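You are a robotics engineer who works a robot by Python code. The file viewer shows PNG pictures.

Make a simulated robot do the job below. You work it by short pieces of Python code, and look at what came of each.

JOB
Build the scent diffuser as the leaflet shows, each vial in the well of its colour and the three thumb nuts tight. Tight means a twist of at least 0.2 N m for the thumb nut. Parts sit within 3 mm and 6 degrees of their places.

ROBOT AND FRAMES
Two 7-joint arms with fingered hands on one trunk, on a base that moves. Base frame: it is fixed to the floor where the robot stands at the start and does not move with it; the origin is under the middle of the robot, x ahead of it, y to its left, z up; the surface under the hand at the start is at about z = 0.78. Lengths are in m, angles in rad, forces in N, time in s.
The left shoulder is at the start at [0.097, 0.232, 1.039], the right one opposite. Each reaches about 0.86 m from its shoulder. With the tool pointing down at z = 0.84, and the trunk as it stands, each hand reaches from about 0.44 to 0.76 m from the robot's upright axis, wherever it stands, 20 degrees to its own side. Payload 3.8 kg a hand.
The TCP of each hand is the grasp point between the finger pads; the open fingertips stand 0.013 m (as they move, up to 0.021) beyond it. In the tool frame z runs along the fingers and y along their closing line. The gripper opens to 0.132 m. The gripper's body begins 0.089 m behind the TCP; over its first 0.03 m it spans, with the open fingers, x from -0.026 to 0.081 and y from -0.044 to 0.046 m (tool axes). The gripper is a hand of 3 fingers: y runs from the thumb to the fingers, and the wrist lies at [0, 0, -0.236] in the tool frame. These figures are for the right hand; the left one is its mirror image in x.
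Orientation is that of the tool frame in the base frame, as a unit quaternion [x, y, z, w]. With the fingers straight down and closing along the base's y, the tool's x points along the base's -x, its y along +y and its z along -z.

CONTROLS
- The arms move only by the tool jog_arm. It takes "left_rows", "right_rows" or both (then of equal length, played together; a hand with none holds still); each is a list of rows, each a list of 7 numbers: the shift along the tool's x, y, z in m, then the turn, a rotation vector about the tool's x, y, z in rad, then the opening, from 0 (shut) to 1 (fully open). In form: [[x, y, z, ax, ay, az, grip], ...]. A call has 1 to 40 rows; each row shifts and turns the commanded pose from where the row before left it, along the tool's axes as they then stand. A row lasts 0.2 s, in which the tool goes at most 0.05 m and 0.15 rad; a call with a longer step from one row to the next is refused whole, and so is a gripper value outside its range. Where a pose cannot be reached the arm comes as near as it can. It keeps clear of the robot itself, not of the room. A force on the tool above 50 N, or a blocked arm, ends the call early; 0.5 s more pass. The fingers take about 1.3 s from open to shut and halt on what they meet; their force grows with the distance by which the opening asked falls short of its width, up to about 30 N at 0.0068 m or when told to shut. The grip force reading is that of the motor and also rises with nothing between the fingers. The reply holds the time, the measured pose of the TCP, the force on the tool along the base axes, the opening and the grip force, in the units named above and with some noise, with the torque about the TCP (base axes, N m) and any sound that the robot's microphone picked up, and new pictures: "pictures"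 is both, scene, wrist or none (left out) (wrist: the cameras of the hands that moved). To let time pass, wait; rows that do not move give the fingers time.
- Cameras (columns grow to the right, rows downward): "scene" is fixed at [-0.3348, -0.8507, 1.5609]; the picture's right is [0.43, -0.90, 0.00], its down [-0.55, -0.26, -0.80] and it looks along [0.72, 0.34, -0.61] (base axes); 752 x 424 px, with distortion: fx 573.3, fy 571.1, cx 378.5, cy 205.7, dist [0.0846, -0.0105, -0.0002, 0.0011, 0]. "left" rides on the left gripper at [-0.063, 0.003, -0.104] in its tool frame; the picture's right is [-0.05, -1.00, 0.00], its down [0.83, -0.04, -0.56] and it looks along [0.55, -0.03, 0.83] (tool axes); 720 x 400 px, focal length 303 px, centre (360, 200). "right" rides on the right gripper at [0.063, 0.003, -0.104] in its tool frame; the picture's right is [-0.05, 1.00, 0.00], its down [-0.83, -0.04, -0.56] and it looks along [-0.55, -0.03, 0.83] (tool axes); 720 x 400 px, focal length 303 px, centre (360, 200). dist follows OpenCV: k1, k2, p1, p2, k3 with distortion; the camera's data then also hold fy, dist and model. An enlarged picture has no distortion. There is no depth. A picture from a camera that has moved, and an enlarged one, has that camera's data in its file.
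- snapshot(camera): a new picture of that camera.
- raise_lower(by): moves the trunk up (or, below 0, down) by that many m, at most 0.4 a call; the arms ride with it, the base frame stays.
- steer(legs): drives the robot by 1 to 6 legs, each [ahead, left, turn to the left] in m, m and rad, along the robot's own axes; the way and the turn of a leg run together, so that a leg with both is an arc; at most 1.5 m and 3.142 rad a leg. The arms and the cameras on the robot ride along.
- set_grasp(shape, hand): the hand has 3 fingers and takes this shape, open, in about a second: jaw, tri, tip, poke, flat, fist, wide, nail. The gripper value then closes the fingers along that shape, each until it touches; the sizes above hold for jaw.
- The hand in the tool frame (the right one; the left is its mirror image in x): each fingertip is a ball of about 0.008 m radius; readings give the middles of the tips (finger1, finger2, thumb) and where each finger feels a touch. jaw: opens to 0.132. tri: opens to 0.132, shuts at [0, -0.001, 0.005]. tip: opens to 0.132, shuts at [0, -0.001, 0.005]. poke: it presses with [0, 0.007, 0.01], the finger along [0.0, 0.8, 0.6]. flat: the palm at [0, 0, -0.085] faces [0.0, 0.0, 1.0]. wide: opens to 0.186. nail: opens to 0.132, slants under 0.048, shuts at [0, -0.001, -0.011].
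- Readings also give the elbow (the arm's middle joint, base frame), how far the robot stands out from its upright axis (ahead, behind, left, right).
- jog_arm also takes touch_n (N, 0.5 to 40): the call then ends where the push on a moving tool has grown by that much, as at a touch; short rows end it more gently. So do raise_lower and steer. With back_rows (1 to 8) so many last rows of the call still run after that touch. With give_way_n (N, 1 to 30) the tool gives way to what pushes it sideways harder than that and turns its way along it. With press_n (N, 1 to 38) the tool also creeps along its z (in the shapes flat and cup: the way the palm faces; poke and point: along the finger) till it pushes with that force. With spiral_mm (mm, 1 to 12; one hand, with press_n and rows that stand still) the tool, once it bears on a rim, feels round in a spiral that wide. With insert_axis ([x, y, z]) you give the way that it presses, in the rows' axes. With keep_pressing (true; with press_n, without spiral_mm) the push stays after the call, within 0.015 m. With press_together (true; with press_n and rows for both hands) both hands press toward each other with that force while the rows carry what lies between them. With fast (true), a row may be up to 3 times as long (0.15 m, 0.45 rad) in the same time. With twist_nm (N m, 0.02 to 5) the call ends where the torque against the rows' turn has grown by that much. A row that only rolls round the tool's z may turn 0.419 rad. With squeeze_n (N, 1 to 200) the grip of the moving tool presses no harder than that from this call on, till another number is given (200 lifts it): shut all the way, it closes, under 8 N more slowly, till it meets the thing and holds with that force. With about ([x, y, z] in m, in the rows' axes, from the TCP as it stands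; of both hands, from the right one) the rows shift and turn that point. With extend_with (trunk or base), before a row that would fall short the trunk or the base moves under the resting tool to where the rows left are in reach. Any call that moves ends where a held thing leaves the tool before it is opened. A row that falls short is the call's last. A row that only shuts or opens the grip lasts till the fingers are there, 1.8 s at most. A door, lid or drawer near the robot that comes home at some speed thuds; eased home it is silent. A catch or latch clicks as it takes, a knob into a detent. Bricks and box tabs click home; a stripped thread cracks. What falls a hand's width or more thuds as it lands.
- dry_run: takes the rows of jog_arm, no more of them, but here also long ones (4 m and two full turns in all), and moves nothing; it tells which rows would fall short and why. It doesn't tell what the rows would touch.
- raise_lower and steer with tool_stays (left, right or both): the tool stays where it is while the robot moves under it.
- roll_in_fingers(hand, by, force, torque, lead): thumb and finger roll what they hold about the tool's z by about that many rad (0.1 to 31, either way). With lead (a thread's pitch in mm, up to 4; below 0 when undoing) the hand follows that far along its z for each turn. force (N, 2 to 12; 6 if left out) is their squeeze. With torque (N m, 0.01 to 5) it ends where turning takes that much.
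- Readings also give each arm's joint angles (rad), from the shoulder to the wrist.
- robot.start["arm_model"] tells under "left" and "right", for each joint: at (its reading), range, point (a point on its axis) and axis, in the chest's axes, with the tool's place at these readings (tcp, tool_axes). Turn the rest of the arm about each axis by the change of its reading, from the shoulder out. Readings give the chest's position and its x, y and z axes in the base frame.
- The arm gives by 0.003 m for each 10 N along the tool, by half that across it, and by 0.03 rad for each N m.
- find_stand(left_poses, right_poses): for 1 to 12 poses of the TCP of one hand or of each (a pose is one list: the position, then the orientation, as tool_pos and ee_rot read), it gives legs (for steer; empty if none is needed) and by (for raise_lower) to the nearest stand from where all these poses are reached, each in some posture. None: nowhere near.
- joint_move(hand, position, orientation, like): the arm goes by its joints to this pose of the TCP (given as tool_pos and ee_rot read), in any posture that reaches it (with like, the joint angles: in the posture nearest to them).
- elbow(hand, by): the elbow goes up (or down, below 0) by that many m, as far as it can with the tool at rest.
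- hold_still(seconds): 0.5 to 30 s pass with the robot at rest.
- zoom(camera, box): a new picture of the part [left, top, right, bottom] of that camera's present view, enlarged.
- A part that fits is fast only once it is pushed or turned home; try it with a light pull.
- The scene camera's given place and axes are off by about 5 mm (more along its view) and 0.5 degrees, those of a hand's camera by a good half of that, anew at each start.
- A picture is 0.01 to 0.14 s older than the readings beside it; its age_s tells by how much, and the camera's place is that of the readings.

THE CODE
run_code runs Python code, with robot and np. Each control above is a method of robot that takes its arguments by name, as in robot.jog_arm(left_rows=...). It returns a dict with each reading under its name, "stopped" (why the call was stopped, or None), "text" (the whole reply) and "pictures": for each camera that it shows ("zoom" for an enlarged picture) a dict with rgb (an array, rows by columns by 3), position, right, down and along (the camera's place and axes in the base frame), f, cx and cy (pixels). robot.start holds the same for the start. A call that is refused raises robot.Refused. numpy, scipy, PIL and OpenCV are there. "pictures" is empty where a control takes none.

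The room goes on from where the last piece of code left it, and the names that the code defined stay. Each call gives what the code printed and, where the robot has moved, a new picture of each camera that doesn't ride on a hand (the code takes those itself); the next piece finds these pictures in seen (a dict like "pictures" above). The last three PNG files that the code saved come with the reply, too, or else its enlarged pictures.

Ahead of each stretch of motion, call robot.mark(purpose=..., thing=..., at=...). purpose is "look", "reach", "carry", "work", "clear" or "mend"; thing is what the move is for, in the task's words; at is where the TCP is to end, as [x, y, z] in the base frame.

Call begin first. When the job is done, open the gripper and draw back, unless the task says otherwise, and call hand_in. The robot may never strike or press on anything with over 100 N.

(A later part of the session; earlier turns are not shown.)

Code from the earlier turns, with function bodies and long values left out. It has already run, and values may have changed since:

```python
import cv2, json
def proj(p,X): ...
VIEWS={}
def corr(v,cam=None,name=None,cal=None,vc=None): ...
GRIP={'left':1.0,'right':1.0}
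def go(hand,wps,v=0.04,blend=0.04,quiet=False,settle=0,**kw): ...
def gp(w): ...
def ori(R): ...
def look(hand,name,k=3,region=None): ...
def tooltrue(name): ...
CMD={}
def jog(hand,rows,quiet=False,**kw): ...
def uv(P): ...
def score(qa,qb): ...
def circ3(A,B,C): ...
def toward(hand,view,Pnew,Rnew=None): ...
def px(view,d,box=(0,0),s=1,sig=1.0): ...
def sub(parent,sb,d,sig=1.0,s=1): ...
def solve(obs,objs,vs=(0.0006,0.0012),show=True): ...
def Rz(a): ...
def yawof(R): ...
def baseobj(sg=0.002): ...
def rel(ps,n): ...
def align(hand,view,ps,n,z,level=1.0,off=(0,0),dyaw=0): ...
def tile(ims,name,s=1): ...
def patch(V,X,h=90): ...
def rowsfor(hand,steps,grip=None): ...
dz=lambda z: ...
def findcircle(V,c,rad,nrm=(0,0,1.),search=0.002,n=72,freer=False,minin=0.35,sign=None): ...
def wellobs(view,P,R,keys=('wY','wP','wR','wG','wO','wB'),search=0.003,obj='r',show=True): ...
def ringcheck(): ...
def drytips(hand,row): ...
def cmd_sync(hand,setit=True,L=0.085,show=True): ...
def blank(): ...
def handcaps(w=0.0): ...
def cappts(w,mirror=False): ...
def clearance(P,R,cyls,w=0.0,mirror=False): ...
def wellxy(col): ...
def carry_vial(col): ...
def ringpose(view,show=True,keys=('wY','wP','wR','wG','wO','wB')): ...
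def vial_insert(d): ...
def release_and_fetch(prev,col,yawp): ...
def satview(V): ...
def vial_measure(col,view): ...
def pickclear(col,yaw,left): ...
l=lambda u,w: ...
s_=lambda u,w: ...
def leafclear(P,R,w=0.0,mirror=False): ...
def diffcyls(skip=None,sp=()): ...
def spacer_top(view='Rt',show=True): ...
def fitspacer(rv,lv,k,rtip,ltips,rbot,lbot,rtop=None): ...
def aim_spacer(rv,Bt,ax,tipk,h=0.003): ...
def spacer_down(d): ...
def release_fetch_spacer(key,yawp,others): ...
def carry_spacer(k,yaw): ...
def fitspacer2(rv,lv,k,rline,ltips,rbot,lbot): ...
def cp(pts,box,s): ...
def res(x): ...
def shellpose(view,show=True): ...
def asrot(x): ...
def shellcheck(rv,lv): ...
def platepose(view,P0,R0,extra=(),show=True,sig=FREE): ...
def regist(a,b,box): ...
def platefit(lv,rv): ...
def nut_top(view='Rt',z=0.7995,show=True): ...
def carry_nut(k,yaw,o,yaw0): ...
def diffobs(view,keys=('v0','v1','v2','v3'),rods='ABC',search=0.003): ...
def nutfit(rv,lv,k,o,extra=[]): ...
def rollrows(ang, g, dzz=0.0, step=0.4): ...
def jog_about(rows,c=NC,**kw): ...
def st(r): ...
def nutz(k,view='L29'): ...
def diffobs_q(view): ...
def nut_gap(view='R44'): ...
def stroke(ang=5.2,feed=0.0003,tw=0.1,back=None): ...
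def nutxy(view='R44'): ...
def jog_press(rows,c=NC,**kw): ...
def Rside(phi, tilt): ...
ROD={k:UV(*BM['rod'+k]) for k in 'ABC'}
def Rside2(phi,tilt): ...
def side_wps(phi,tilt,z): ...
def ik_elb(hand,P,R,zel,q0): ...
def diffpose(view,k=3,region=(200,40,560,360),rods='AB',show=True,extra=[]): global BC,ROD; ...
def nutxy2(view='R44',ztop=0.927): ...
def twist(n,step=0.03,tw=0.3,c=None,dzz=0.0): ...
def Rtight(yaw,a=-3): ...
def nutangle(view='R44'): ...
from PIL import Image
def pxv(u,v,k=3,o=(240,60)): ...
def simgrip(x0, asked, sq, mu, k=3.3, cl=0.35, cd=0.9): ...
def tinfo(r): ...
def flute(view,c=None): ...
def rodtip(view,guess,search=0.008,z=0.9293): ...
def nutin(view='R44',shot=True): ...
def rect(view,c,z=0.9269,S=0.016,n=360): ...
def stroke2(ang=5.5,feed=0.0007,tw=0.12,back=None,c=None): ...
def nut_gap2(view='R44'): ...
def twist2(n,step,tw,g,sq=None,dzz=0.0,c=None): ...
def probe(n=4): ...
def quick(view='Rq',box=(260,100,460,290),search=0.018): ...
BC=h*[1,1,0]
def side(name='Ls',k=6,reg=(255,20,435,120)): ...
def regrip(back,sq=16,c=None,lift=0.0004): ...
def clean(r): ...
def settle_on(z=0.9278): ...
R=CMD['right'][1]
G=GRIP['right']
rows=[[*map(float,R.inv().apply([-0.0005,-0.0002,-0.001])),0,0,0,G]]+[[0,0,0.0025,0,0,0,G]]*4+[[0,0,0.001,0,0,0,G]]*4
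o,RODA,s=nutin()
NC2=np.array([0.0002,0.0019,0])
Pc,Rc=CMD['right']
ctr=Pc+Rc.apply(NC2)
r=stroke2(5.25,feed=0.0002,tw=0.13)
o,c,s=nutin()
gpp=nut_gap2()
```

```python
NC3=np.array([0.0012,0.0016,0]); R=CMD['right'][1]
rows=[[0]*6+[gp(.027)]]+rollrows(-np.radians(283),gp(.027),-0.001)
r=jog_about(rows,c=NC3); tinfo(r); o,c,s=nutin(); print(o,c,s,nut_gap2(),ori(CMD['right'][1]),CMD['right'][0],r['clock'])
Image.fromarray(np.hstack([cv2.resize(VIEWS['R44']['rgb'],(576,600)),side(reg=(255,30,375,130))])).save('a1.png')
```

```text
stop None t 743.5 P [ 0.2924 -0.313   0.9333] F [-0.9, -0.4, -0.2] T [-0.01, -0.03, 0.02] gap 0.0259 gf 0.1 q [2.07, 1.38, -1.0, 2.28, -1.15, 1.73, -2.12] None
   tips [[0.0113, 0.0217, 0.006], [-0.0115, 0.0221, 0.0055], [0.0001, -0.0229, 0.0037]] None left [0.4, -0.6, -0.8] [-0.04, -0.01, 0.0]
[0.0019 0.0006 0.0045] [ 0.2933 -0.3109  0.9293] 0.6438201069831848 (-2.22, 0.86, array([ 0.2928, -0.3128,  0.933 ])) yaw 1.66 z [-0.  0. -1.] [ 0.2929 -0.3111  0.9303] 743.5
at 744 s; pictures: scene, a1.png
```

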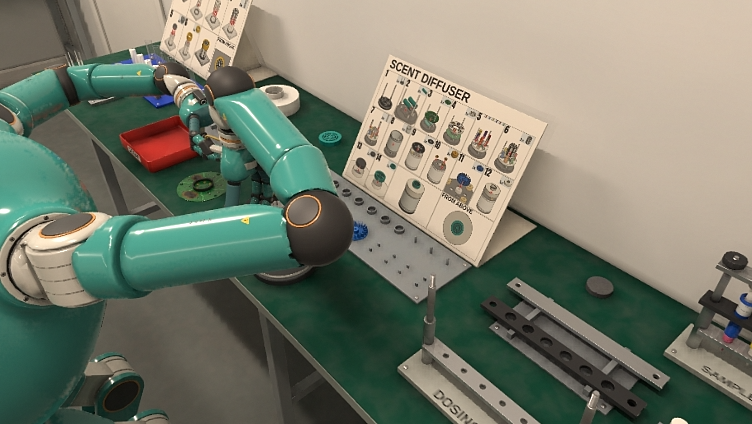

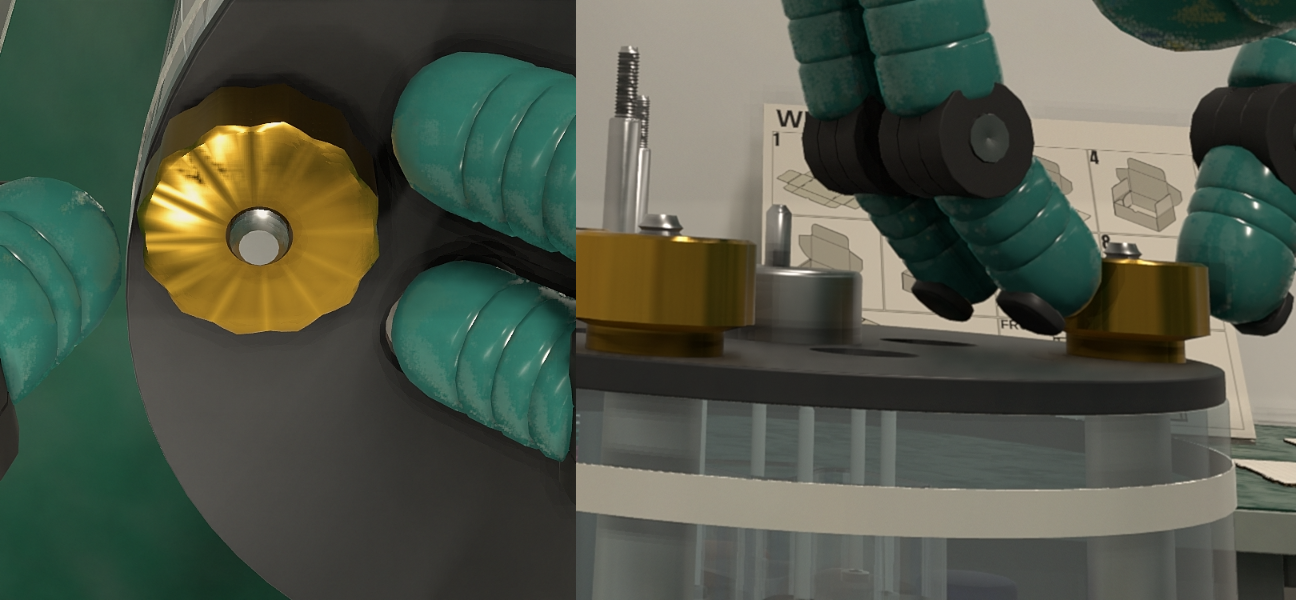

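```python
NT=np.array([0.0005,0.0022,0.0045]); P,R=tooltrue('R44'); Pc=CMD['right'][0]; err=P-Pc; RODA=c; Rw=Rtight(361,-4.5); Pg=RODA-Rw.apply(NT)-err*[.7,.7,0]; Pg[2]=0.9279-0.6*err[2]; print(err,Pg)
r=go('right',[(Pg+dz(0.002),Rw,None,0.002),(Pg,Rw,gp(.025),0.0015)],blend=0.001,quiet=True); tinfo(r); o,c,s=nutin(); P,R=tooltrue('R44'); print(o,P)
if r['right_force'][2]<1.5 and 0.9268<P[2]<0.9290 and np.abs(o[:2]-NT[:2]).max()<0.002:
    r=jog_about([[0]*6+[gp(.006)]],c=NT,squeeze_n=6); tinfo(r); o,c,s=nutin('R90'); print(o,nut_gap2('R90'))
    if clean(r):
        r=jog_about([[0]*6+[gp(.006)]],c=NT,squeeze_n=17); tinfo(r)
        if clean(r):
            r=twist2(9,0.1,0.26,0.006,dzz=-0.0002); look('right','R91',5,(290,120,434,270)); c2,s=rodtip('R91',c,0.003); print(c2,tooltrue('R91')[0])
            Image.fromarray(cv2.resize(np.hstack([rect('R90',c),rect('R91',c2)]),None,fx=2,fy=2,interpolation=cv2.INTER_CUBIC)).save('a2.png')
Image.fromarray(side(reg=(255,30,375,130))).save('a1.png')
```

```text
[-0.0001 -0.0018  0.0027] [ 0.2908 -0.3102  0.9263]
stop None t 744.5 P [ 0.2894 -0.3118  0.9282] F [0.5, -0.5, -0.6] T [-0.07, 0.01, 0.02] gap 0.0246 gf 0.0 q [2.05, 1.42, -0.97, 2.36, -1.2, 1.68, -2.09] None
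   tips [[0.0121, 0.0211, 0.0072], [-0.0123, 0.0217, 0.0047], [0.0004, -0.0223, 0.0033]] None left [0.6, 0.4, 0.4] [0.02, 0.01, -0.02]
[0.0002 0.0023 0.0047] [ 0.2901 -0.3116  0.9288]
stop None t 745.4 P [ 0.2895 -0.3117  0.928 ] F [0.1, -0.3, 0.9] T [0.02, -0.02, 0.0] gap 0.0142 gf 4.3 q [2.05, 1.42, -0.97, 2.36, -1.2, 1.68, -2.09] None
   tips [[0.012, 0.0172, 0.0066], [-0.0117, 0.017, 0.0052], [-0.0002, -0.0172, 0.0038]] [[0.0071, 0.0129, 0.0045], [-0.0077, 0.0113, 0.0047], [0.0003, -0.0097, 0.0052]] left [-0.3, 0.2, 0.5] [0.03, 0.02, 0.01]
[0.0001 0.0024 0.0047] (-2.21, 0.75, array([ 0.2901, -0.3115,  0.9286]))
at 749 s; pictures: scene, a1.png
```

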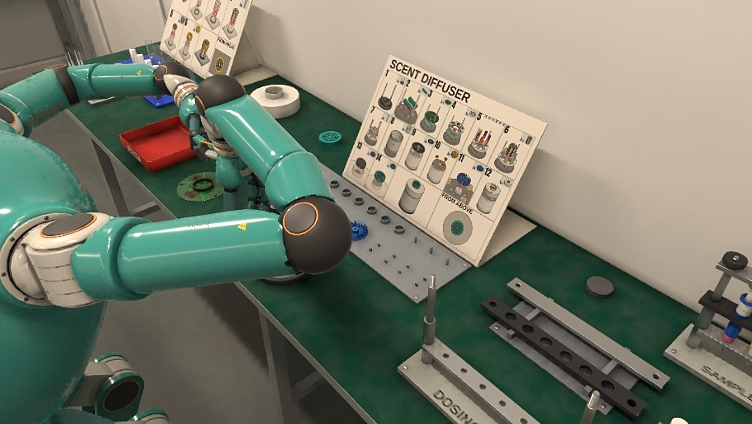

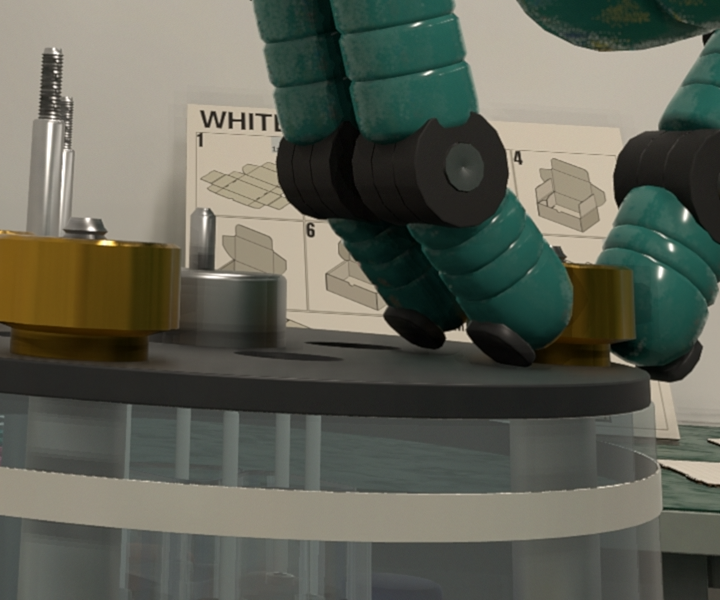

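```python
def clean(r):
    t=np.array(r['right_fingertips']); return bool(r.get('right_touch') and all(x is not None for x in r['right_touch']) and abs(r['right_force'][2])<3 and t[:2,1].mean()-t[2,1]>0.0285)
r=jog_about([[0]*6+[gp(.006)]],c=NT,squeeze_n=17); tinfo(r)
if clean(r):
    r=twist2(9,0.1,0.26,0.006,dzz=-0.0002); o,c2,s=quick('R91',box=(290,130,434,250),search=0.005); print(o,c2,s,tooltrue('R91')[0])
    Image.fromarray(cv2.resize(np.hstack([rect('R90',c),rect('R91',c2)]),None,fx=2,fy=2,interpolation=cv2.INTER_CUBIC)).save('a2.png')
Image.fromarray(robot.zoom(camera='left',box=[255,30,399,130])['pictures']['zoom']['rgb'][::-1,::-1]).save('a1.png')
```

```text
stop None t 752.9 P [ 0.2899 -0.3106  0.9276] F [-0.8, -0.7, -0.1] T [0.02, -0.01, 0.06] gap 0.0153 gf 14.5 q [2.05, 1.42, -0.97, 2.36, -1.2, 1.67, -2.09] None
   tips [[0.0123, 0.0171, 0.0047], [-0.0116, 0.0142, 0.0047], [0.0005, -0.0159, 0.0036]] [[0.0068, 0.0122, 0.0048], [-0.0072, 0.0109, 0.0037], [0.0009, -0.0097, 0.0042]] left [0.4, -0.4, 1.1] [0.02, 0.0, -0.03]
stop None t 755.6 P [ 0.2911 -0.3093  0.9284] F [0.5, 1.6, -0.1] T [0.01, 0.0, 0.08] gap 0.013 gf 16.8 q [2.17, 1.37, -1.08, 2.35, -1.19, 1.7, -1.15] None
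   tips [[0.012, 0.013, 0.0049], [-0.0121, 0.0132, 0.0036], [0.0002, -0.0138, 0.0033]] [[0.0088, 0.0114, 0.0049], [-0.0095, 0.0108, 0.0046], [0.0012, -0.0084, 0.0045]] left [-0.8, 0.4, -0.5] [0.01, 0.02, -0.01]
    yaw 309.43 z [ 0.0498 -0.0606 -0.9969] left touch False
[0.0001 0.0027 0.0047] [ 0.2945 -0.3113  0.9293] 0.9065725207328796 [ 0.2925 -0.309   0.9281]
at 756 s; pictures: scene, a2.png, a1.png
```

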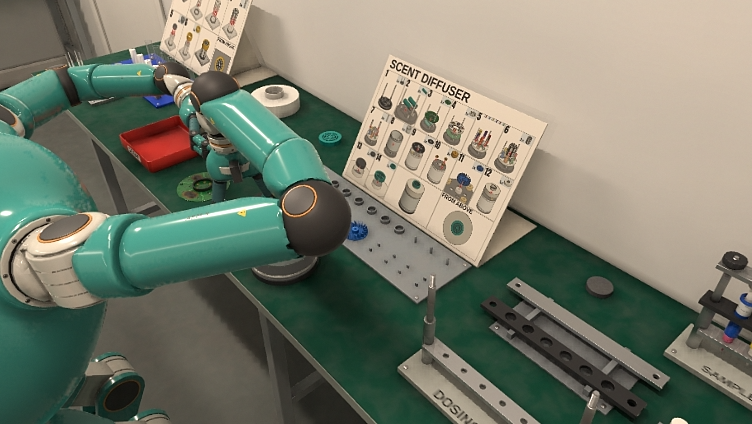

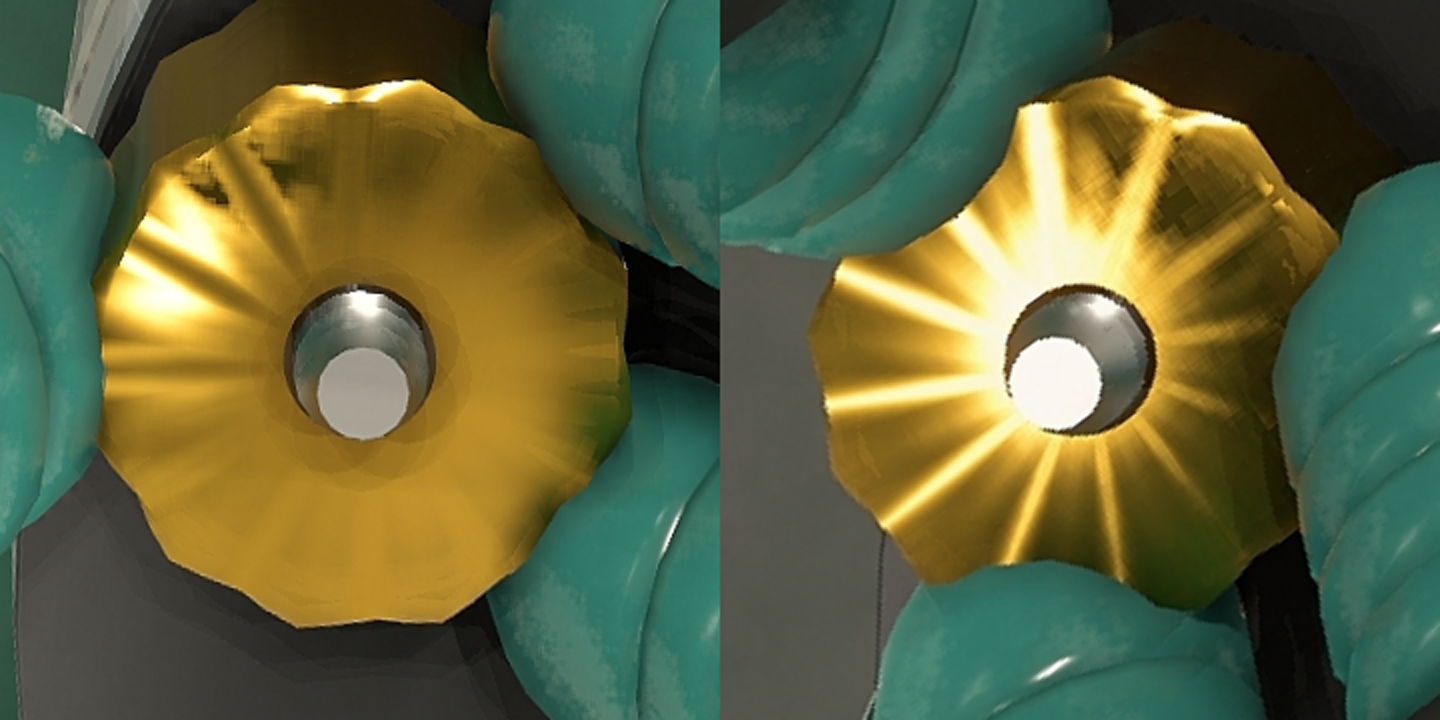

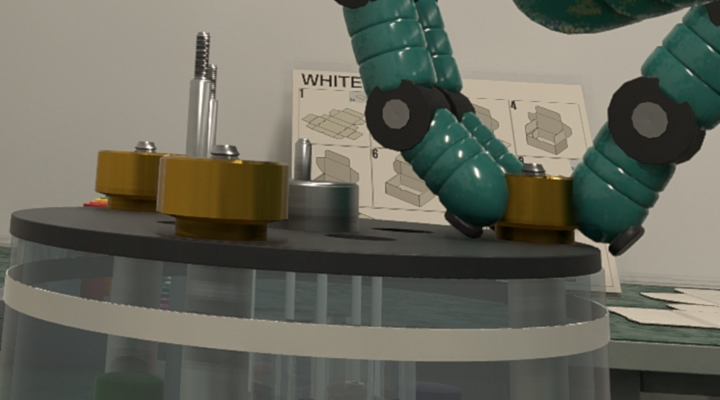

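```python
def window(back=52,lift=0.0004,sq=18,n=9,step=0.1,tw=0.27,shift=(0,0)):
    R=CMD['right'][1]; m=int(np.ceil(np.radians(back)/0.148)); rv=R.inv().apply([0,0,np.radians(back)/m]); sh=(R.inv().apply([0,0,lift])+[shift[0],shift[1],0])/m
    r=jog_about([[0]*6+[gp(.025)]]+[[*map(float,sh),*map(float,rv),gp(.025)]]*m+[[0]*6+[gp(.006)]],c=NT,squeeze_n=6); tinfo(r)
    o,c0,s=quick('Rw0',box=(290,130,434,250),search=0.005); z=tooltrue('Rw0')[0][2]; print('   nut',o,'z',z)
    if not(clean(r) and z<0.9297): return r,None
    r=jog_about([[0]*6+[gp(.006)]],c=NT,squeeze_n=sq); tinfo(r)
    if not clean(r): return r,None
    r=twist2(n,step,tw,0.006,dzz=-0.0002); o,c1,s=quick('Rw1',box=(290,130,434,250),search=0.005); print('   nut',o,'z',tooltrue('Rw1')[0][2],nut_gap2('Rw1')[0])
    return r,np.hstack([rect('Rw0',c0),rect('Rw1',c1)])
r,im=window(lift=0.0006)
if im is not None: Image.fromarray(cv2.resize(im,None,fx=2,fy=2,interpolation=cv2.INTER_CUBIC)).save('a2.png')
Image.fromarray(robot.zoom(camera='left',box=[255,30,399,130])['pictures']['zoom']['rgb'][::-1,::-1]).save('a1.png')
```

```text
stop None t 759.4 P [ 0.2893 -0.3109  0.9281] F [0.0, -1.2, -0.7] T [0.02, 0.0, 0.0] gap 0.0176 gf 3.9 q [2.07, 1.42, -0.98, 2.36, -1.19, 1.68, -2.09] None
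   tips [[0.0115, 0.0169, 0.0053], [-0.012, 0.0164, 0.0049], [-0.0005, -0.0167, 0.0043]] [[0.0072, 0.0119, 0.0048], [-0.0069, 0.011, 0.004], [-0.0004, -0.0088, 0.004]] left [-0.3, 0.6, 0.3] [-0.05, 0.0, -0.02]
   nut [-0.0003  0.0024  0.0047] z 0.9295614743535121
stop None t 760.1 P [ 0.2892 -0.3109  0.928 ] F [0.0, -0.2, 0.0] T [0.0, 0.02, 0.03] gap 0.0171 gf 16.2 q [2.07, 1.42, -0.98, 2.36, -1.19, 1.68, -2.09] None
   tips [[0.0118, 0.0149, 0.0045], [-0.0118, 0.0156, 0.0049], [0.0004, -0.016, 0.0031]] [[0.0072, 0.0103, 0.005], [-0.008, 0.0109, 0.0042], [0.0001, -0.0091, 0.0046]] left [0.0, -0.5, -0.5] [0.01, 0.01, 0.0]
stop None t 763.7 P [ 0.2918 -0.3095  0.929 ] F [0.3, 0.5, -2.1] T [0.0, 0.01, 0.17] gap 0.0162 gf 18.1 q [2.15, 1.37, -1.07, 2.35, -1.2, 1.7, -1.17] None
   tips [[0.0118, 0.0149, 0.0045], [-0.0118, 0.0156, 0.0049], [0.0008, -0.015, 0.0039]] [[0.0075, 0.0118, 0.0049], [-0.0075, 0.0109, 0.0043], [0.001, -0.0086, 0.0038]] left [0.6, 0.2, 0.3] [-0.03, 0.01, -0.05]
    yaw 309.87 z [ 0.0503 -0.0602 -0.9969] left touch False
   nut [-0.0003  0.0025  0.0047] z 0.9297275093546253 -2.46
at 764 s; pictures: scene, a2.png, a1.png
```

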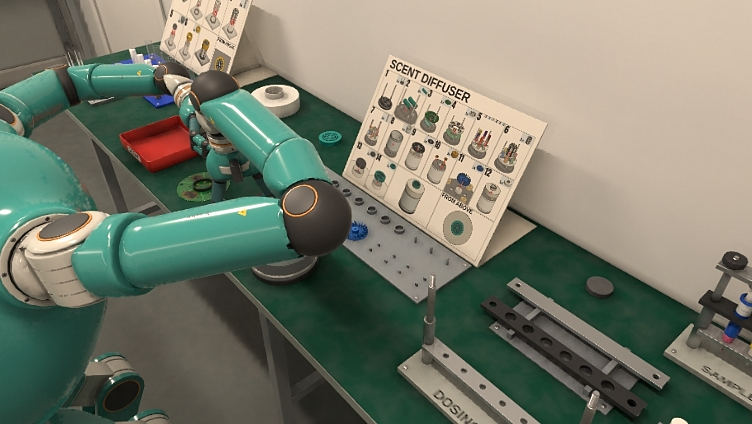

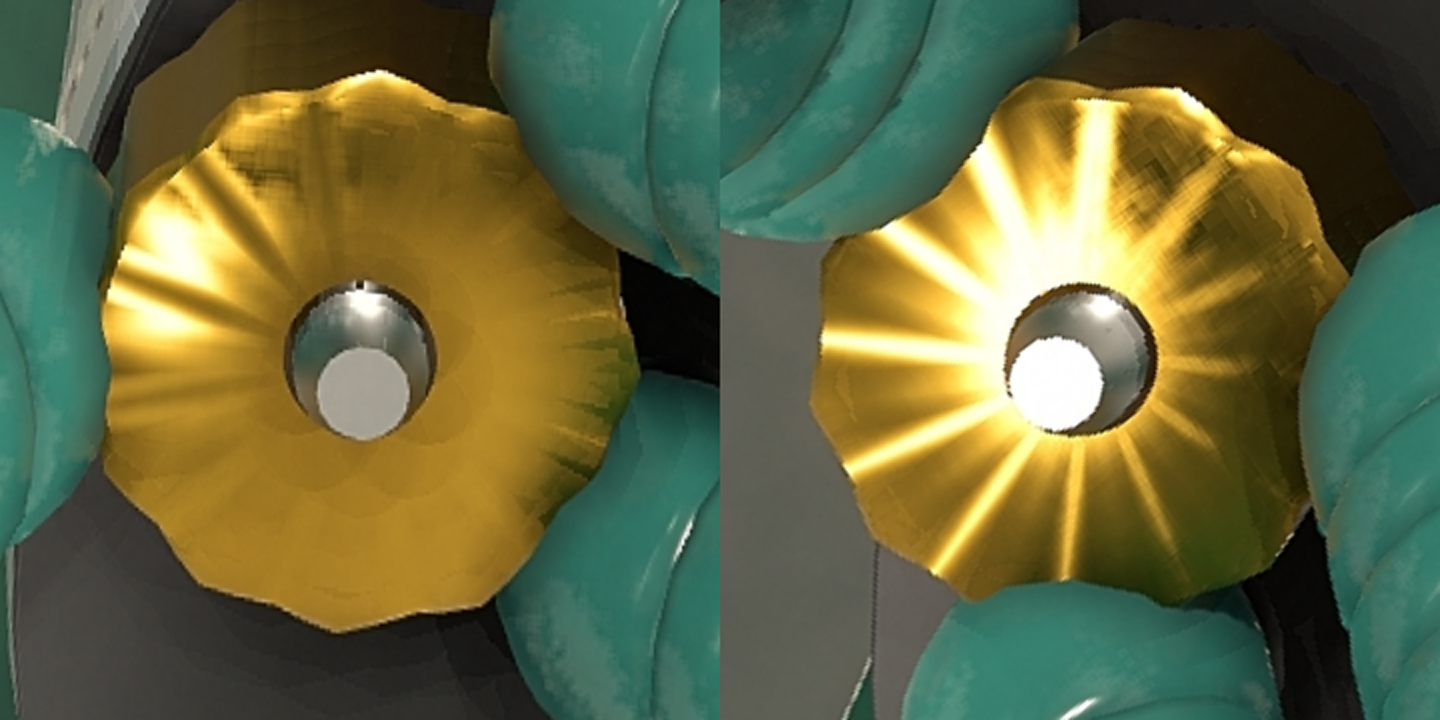

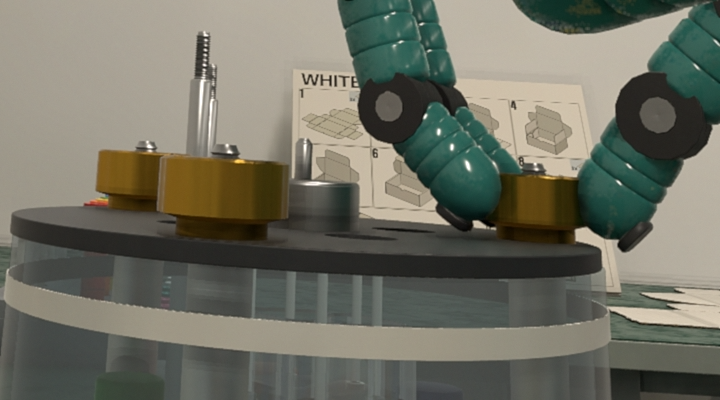

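```python
r,im=window(back=53,lift=0.0,sq=19,n=10,step=0.096,tw=0.3,shift=(-0.0003,0))
if im is not None: Image.fromarray(cv2.resize(im,None,fx=2,fy=2,interpolation=cv2.INTER_CUBIC)).save('a2.png'); r=probe(1)
Image.fromarray(robot.zoom(camera='left',box=[255,30,399,130])['pictures']['zoom']['rgb'][::-1,::-1]).save('a1.png')
```

```text
stop None t 767.4 P [ 0.2902 -0.3114  0.9288] F [0.1, -0.6, 0.1] T [-0.01, 0.0, -0.01] gap 0.0163 gf 6.2 q [2.06, 1.42, -0.97, 2.36, -1.19, 1.67, -2.12] None
   tips [[0.0115, 0.0164, 0.006], [-0.0119, 0.0159, 0.0052], [-0.0008, -0.0157, 0.0038]] [[0.0068, 0.0123, 0.0049], [-0.0074, 0.011, 0.0054], [0.0, -0.0088, 0.0039]] left [-0.3, 0.5, 0.0] [-0.03, 0.02, -0.01]
   nut [0.0006 0.0023 0.0047] z 0.9291644387134956
stop None t 768.1 P [ 0.2902 -0.3114  0.9285] F [0.8, 0.0, -0.9] T [0.0, 0.02, -0.03] gap 0.0161 gf 18.5 q [2.06, 1.42, -0.97, 2.36, -1.19, 1.67, -2.12] None
   tips [[0.012, 0.0148, 0.0051], [-0.012, 0.0138, 0.0056], [-0.0001, -0.0146, 0.0032]] [[0.0088, 0.0107, 0.0047], [-0.0079, 0.0111, 0.0052], [-0.0001, -0.0094, 0.0036]] left [-0.3, 0.5, 0.2] [-0.03, 0.01, 0.0]
stop stopped in row 9 (right hand): the torque grew by the amount asked; the commanded pose is now the measured one t 772.6 P [ 0.2912 -0.3086  0.9295] F [0.4, -0.1, 0.6] T [0.0, 0.03, 0.2] gap 0.016 gf 19.0 q [2.13, 1.37, -1.05, 2.35, -1.2, 1.7, -1.3] None
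   tips [[0.0127, 0.015, 0.0047], [-0.0119, 0.0145, 0.0047], [-0.0003, -0.0165, 0.0038]] [[0.0071, 0.0112, 0.0055], [-0.0089, 0.0108, 0.0054], [0.0001, -0.0097, 0.0038]] left [-0.5, -0.3, 0.1] [0.02, 0.03, -0.01]
    yaw 318.18 z [ 0.0558 -0.0547 -0.9969] left touch False
   nut [-0.0004  0.0025  0.0047] z 0.9293357103982448 -2.49
773.1 R [0.2912, -0.3086, 0.9295] [0.4, 0.0, 0.8] [-0.01, -0.01, 0.22] 18.9 [True, True, True] | L [-0.7, 0.3, 0.1] [0.0, -0.02, 0.02] 0.1 0.0556 []
at 773 s; pictures: scene, a2.png, a1.png
```

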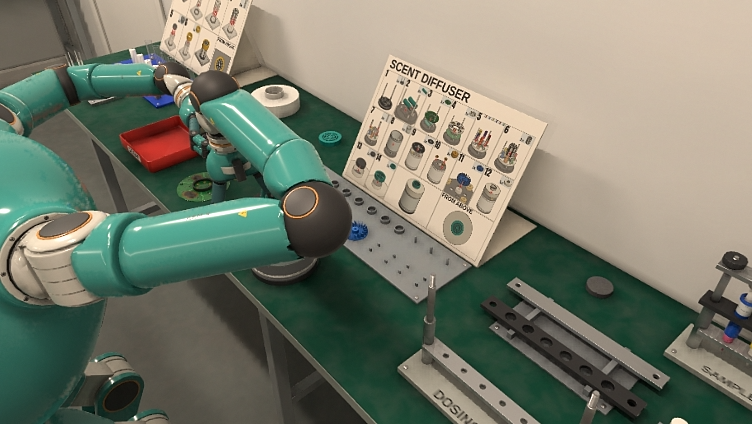

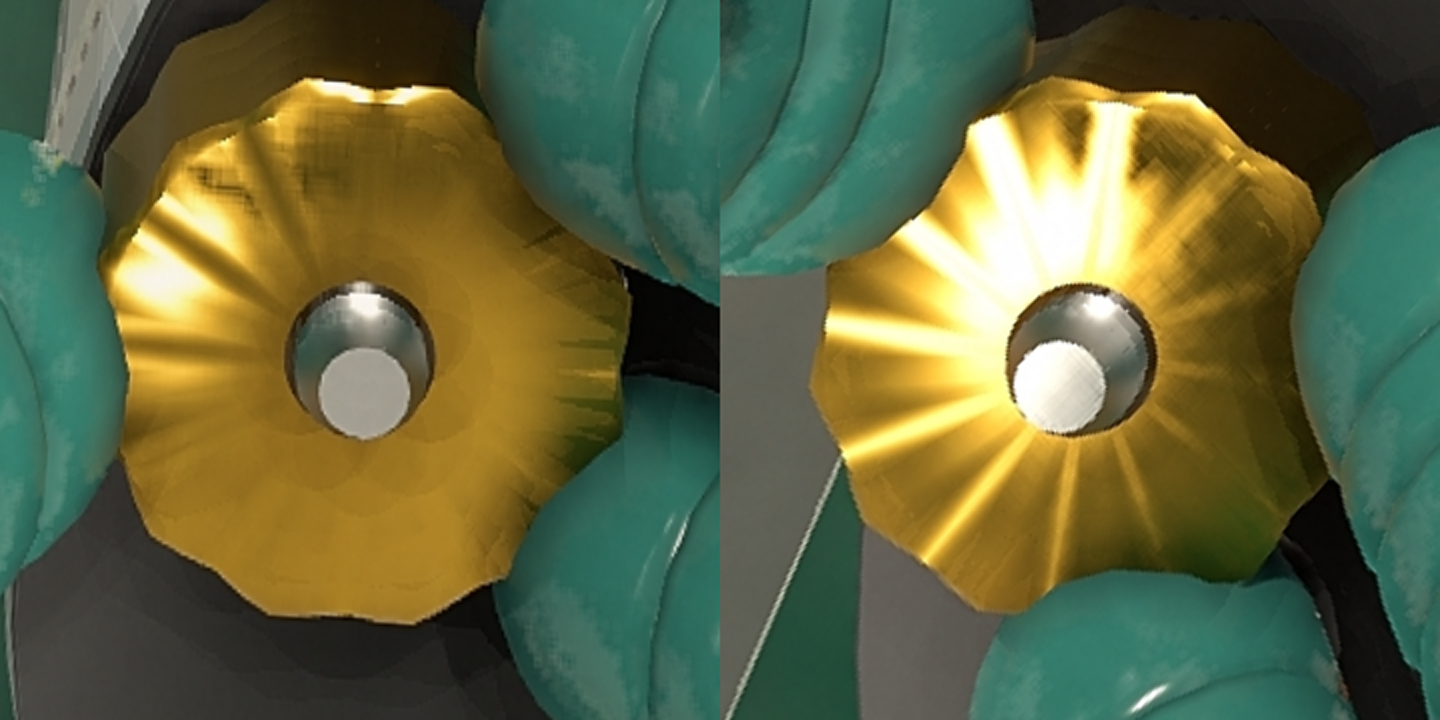

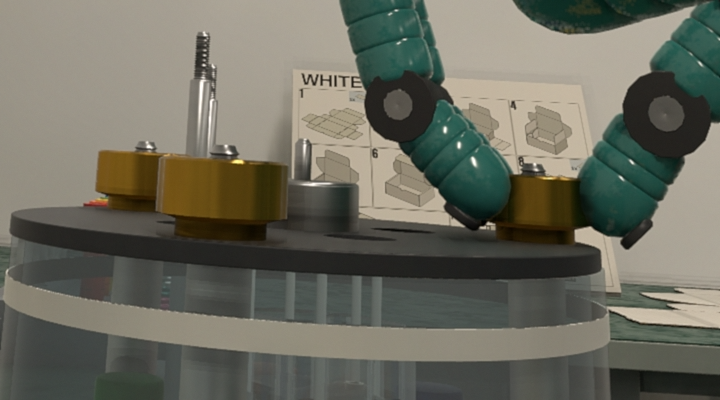

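```python
r=twist2(3,0.088,0.13,0.006); r=probe(1); o,c2,s=quick('Rw2',box=(290,130,434,250),search=0.005); c1,_=rodtip('Rw1',c2,0.004)
Image.fromarray(cv2.resize(np.hstack([rect('Rw1',c1),rect('Rw2',c2)]),None,fx=2,fy=2,interpolation=cv2.INTER_CUBIC)).save('a2.png')
Image.fromarray(robot.zoom(camera='left',box=[255,30,399,130])['pictures']['zoom']['rgb'][::-1,::-1]).save('a1.png')
```

```text
stop None t 774.4 P [ 0.2936 -0.307   0.9288] F [3.6, 1.5, -1.1] T [-0.01, 0.02, 0.17] gap 0.016 gf 19.3 q [2.15, 1.35, -1.07, 2.34, -1.2, 1.72, -1.04] None
   tips [[0.0116, 0.0131, 0.0049], [-0.0126, 0.0167, 0.0048], [-0.0003, -0.0165, 0.0038]] [[0.007, 0.0106, 0.0038], [-0.0091, 0.0117, 0.0044], [-0.0011, -0.0097, 0.0038]] left [0.1, 0.3, 1.3] [0.01, -0.01, -0.01]
    yaw 303.06 z [ 0.0396 -0.0674 -0.9969] left touch False
774.9 R [0.2938, -0.307, 0.9288] [2.3, 1.6, -0.8] [0.0, 0.03, 0.17] 18.7 [True, True, True] | L [-0.1, -0.9, 0.3] [0.02, 0.0, 0.01] 0.1 0.0556 []
at 775 s; pictures: scene, a2.png, a1.png
```

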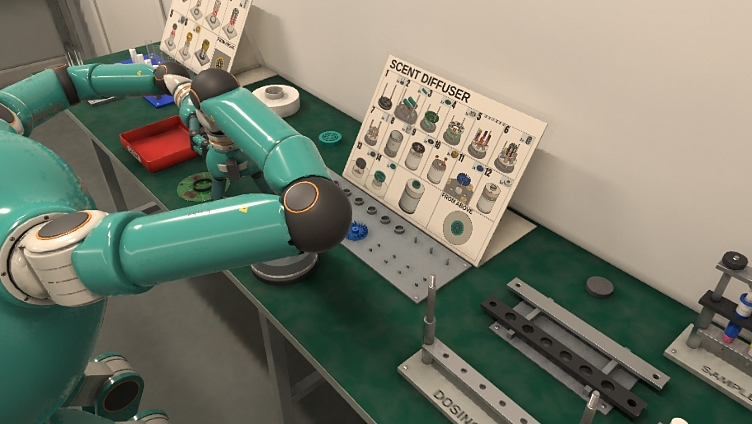

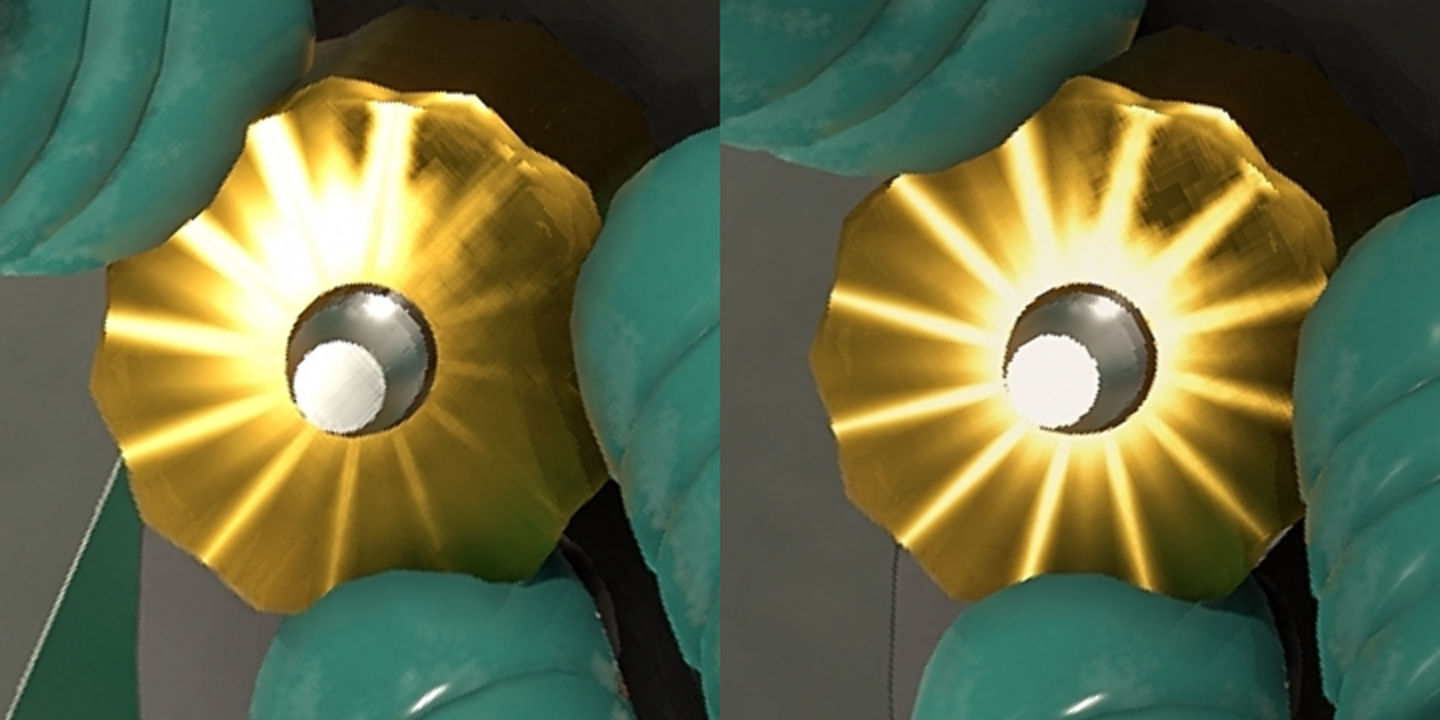

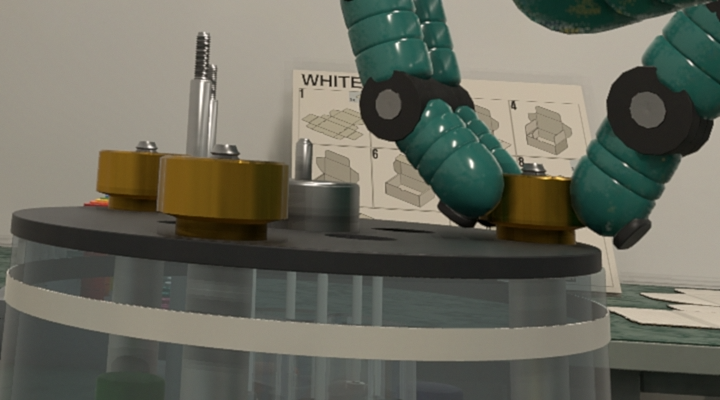

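```python
print(o); r,im=window(back=45,lift=-0.0003,sq=20,n=6,step=0.092,tw=0.36,shift=(o[0]-0.0012,o[1]-0.0025))
if im is not None: Image.fromarray(cv2.resize(im,None,fx=2,fy=2,interpolation=cv2.INTER_CUBIC)).save('a2.png'); r=probe(1)
Image.fromarray(robot.zoom(camera='left',box=[255,30,399,130])['pictures']['zoom']['rgb'][::-1,::-1]).save('a1.png')
```

```text
[-0.0021  0.0029  0.0047]
stop None t 779.1 P [ 0.2901 -0.3128  0.9291] F [2.1, -2.5, -0.1] T [0.01, -0.05, 0.02] gap 0.0166 gf 6.2 q [2.07, 1.41, -0.98, 2.37, -1.2, 1.69, -1.84] None
   tips [[0.0116, 0.0197, 0.0056], [-0.0116, 0.0156, 0.0053], [0.0002, -0.0158, 0.0034]] [[0.0088, 0.0134, 0.0048], [-0.0075, 0.0121, 0.0043], [0.0019, -0.009, 0.0042]] left [-0.2, 0.2, -0.8] [-0.05, 0.02, -0.01]
   nut [0.0065 0.0039 0.0048] z 0.9309337004699426
at 779 s; pictures: scene, a1.png
```

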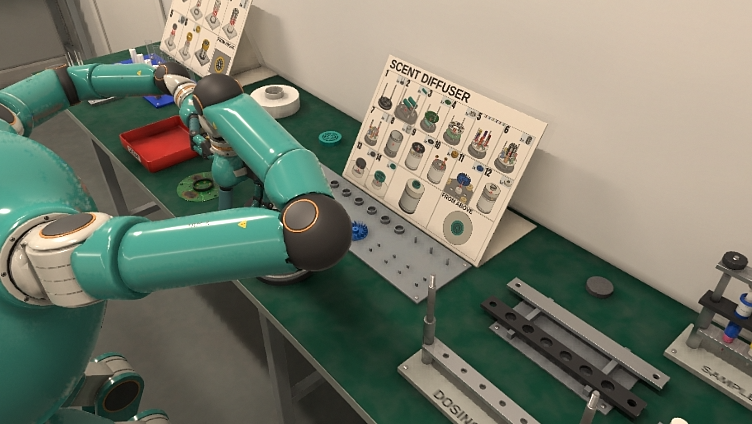

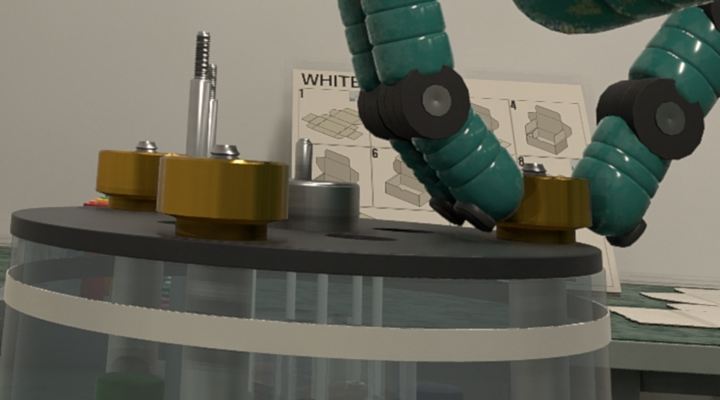

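```python
dn=CMD['right'][1].inv().apply([0,0,-0.001])+[0.0047,0.0012,0]
r=jog_about([[0]*6+[gp(.024)],[*map(float,dn/2),0,0,0,gp(.024)],[*map(float,dn/2),0,0,0,gp(.024)],[0]*6+[gp(.006)]],c=NT,squeeze_n=6); tinfo(r)
o,c0,s=quick('Rw0',box=(290,130,434,250),search=0.006); z=tooltrue('Rw0')[0][2]; print('   nut',o,'z',z); im=None
if clean(r) and z<0.9299 and -0.0005<o[0]<0.0035:
    r=jog_about([[0]*6+[gp(.006)]],c=NT,squeeze_n=20); tinfo(r); NT=np.array([o[0],o[1],0.0045])
    if clean(r):
        r=twist2(6,0.092,0.36,0.006,dzz=-0.0002); r=probe(1); o,c1,s=quick('Rw1',box=(290,130,434,250),search=0.005); print(o)
        Image.fromarray(cv2.resize(np.hstack([rect('Rw0',c0),rect('Rw1',c1)]),None,fx=2,fy=2,interpolation=cv2.INTER_CUBIC)).save('a2.png')
Image.fromarray(robot.zoom(camera='left',box=[255,30,399,130])['pictures']['zoom']['rgb'][::-1,::-1]).save('a1.png')
```

```text
stop None t 781.4 P [ 0.2901 -0.3078  0.9277] F [0.5, 0.6, 0.1] T [-0.02, -0.03, 0.04] gap 0.0106 gf 4.4 q [2.07, 1.39, -0.98, 2.37, -1.21, 1.69, -1.83] None
   tips [[0.0123, 0.0126, 0.0045], [-0.012, 0.0153, 0.004], [-0.0003, -0.014, 0.0038]] [[0.0078, 0.01, 0.0051], [-0.0094, 0.0117, 0.0048], [-0.0013, -0.0102, 0.0041]] left [-1.4, -0.8, -0.8] [0.03, 0.01, -0.01]
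   nut [-0.0027  0.0026  0.0047] z 0.9278541007589717
at 781 s; pictures: scene, a1.png
```

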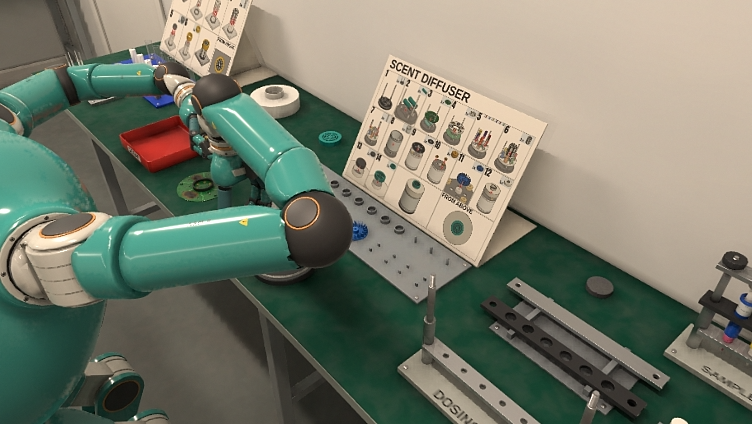

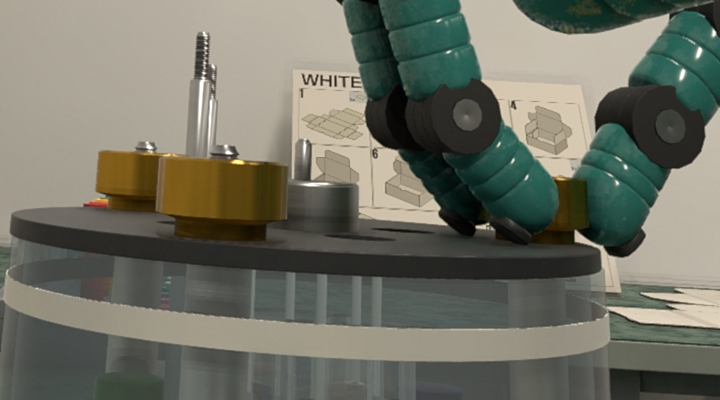

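```python
dn=CMD['right'][1].inv().apply([0,0,0.0008])+[-0.0036,0.0003,0]
r=jog_about([[0]*6+[gp(.024)],[*map(float,dn/2),0,0,0,gp(.024)],[*map(float,dn/2),0,0,0,gp(.024)]],c=NT); tinfo(r)
o,c0,s=nutin('Rw0'); z=tooltrue('Rw0')[0][2]; print(o,s,z,nut_gap2('Rw0'))
if -0.0003<o[0]<0.003 and 0.9278<z<0.9299:
    r=jog_about([[0]*6+[gp(.006)]],c=NT,squeeze_n=6); tinfo(r)
    if clean(r):
        r=jog_about([[0]*6+[gp(.006)]],c=NT,squeeze_n=20); tinfo(r); NT=np.array([o[0],0.0024,0.0045])
        if clean(r):
            r=twist2(6,0.092,0.36,0.006,dzz=-0.0002); r=probe(1); look('right','Rw1',5,(290,120,434,270)); c1,s=rodtip('Rw1',c0,0.003); print(c1,s)
            Image.fromarray(cv2.resize(np.hstack([rect('Rw0',c0),rect('Rw1',c1)]),None,fx=2,fy=2,interpolation=cv2.INTER_CUBIC)).save('a2.png')
Image.fromarray(robot.zoom(camera='left',box=[255,30,399,130])['pictures']['zoom']['rgb'][::-1,::-1]).save('a1.png')
```

```text
stop None t 783.3 P [ 0.2906 -0.3122  0.9279] F [0.0, 0.1, 0.2] T [-0.02, 0.01, -0.02] gap 0.0232 gf 0.1 q [2.06, 1.4, -0.98, 2.36, -1.2, 1.69, -1.85] None
   tips [[0.0119, 0.0199, 0.0052], [-0.0114, 0.0202, 0.0058], [-0.0002, -0.0214, 0.0039]] None left [-0.1, 0.6, -0.8] [0.02, 0.01, 0.03]
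[ 0.0065 -0.0054  0.0041] 0.674626886844635 0.9284061993693965 (2.28, 0.72, array([ 0.2906, -0.3122,  0.9284]))
at 783 s; pictures: scene, a1.png
```

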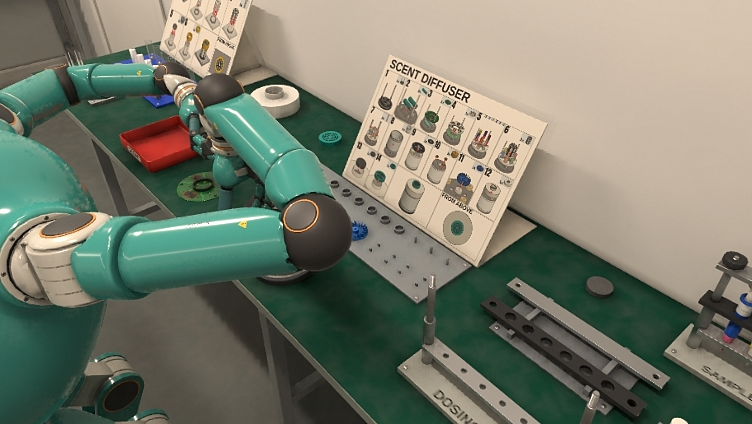

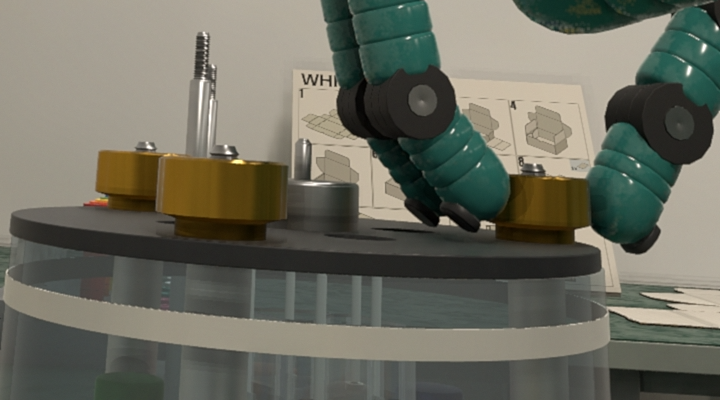

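```python
c0,s=rodtip('Rw0',np.array([0.2935,-0.3110]),0.003); P,R=tooltrue('Rw0'); X=c0.copy(); X[2]=P[2]-0.0045; o=R.inv().apply(X-P); print(c0,s,o)
im=VIEWS['Rw0']['rgb'].copy(); u,w=proj(corr('Rw0'),c0)[0]; cv2.drawMarker(im,(int(u),int(w)),(255,0,255),cv2.MARKER_CROSS,14,1); Image.fromarray(im).save('a1.png')
```

```text
[ 0.2931 -0.3101  0.9293] 0.5523788928985596 [0.0026 0.0017 0.0046]
at 783 s; pictures: a1.png
```

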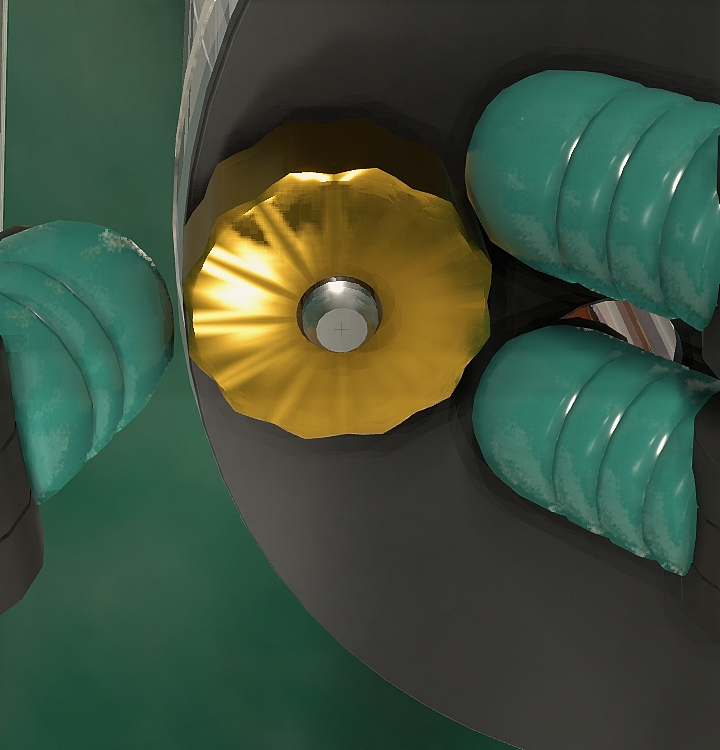

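```python
NT=np.array([0.002,0.0023,0.0045])
r=jog_about([[0]*6+[gp(.006)]],c=NT,squeeze_n=6); tinfo(r)
if clean(r):
    r=jog_about([[0]*6+[gp(.006)]],c=NT,squeeze_n=20); tinfo(r)
    if clean(r):
        r=twist2(6,0.092,0.36,0.006); r=probe(1); look('right','Rw1',5,(290,120,434,270)); c1,s=rodtip('Rw1',c0,0.003); print(c1,s)
        Image.fromarray(cv2.resize(np.hstack([rect('Rw0',c0),rect('Rw1',c1)]),None,fx=2,fy=2,interpolation=cv2.INTER_CUBIC)).save('a2.png')
Image.fromarray(robot.zoom(camera='left',box=[255,30,399,130])['pictures']['zoom']['rgb'][::-1,::-1]).save('a1.png')
```

```text
stop None t 784.3 P [ 0.2906 -0.312   0.9278] F [-1.6, -0.9, 0.0] T [0.01, 0.03, 0.0] gap 0.0145 gf 5.5 q [2.06, 1.4, -0.98, 2.36, -1.21, 1.69, -1.85] None
   tips [[0.0124, 0.0169, 0.0047], [-0.0113, 0.0146, 0.0058], [-0.0004, -0.0168, 0.0052]] [[0.0093, 0.0108, 0.0052], [-0.0061, 0.0096, 0.0055], [0.0022, -0.0114, 0.0055]] left [-0.3, 0.0, 0.8] [0.0, 0.01, 0.0]
stop None t 785.0 P [ 0.29   -0.3118  0.9277] F [-2.4, -3.0, 0.3] T [0.0, 0.03, -0.01] gap 0.0152 gf 20.4 q [2.06, 1.4, -0.98, 2.36, -1.21, 1.69, -1.85] None
   tips [[0.0124, 0.0169, 0.0047], [-0.0119, 0.0128, 0.0037], [-0.0001, -0.0166, 0.0039]] [[0.0101, 0.0119, 0.0053], [-0.0054, 0.0106, 0.0041], [0.0019, -0.0102, 0.004]] left [-0.2, 1.0, -0.5] [-0.01, -0.01, 0.02]
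stop None t 787.1 P [ 0.2915 -0.3082  0.9285] F [2.3, 2.5, -0.9] T [0.0, 0.08, 0.22] gap 0.0148 gf 20.3 q [2.1, 1.36, -1.04, 2.35, -1.21, 1.7, -1.27] None
   tips [[0.0121, 0.015, 0.0053], [-0.0116, 0.0134, 0.0054], [-0.0009, -0.0147, 0.0041]] [[0.0079, 0.0117, 0.0033], [-0.0079, 0.0094, 0.0051], [0.0009, -0.0089, 0.0037]] left [-0.1, 0.0, 0.8] [0.0, 0.03, 0.02]
    yaw 316.43 z [ 0.0541 -0.0564 -0.9969] left touch False
787.6 R [0.2912, -0.3084, 0.9286] [1.6, 2.2, 0.4] [0.0, 0.03, 0.16] 20.1 [True, True, True] | L [-0.4, -0.1, -0.5] [-0.01, -0.01, 0.02] 0.0 0.0556 []
[ 0.2939 -0.3103  0.9293] 0.9015853404998779
at 788 s; pictures: scene, a2.png, a1.png
```

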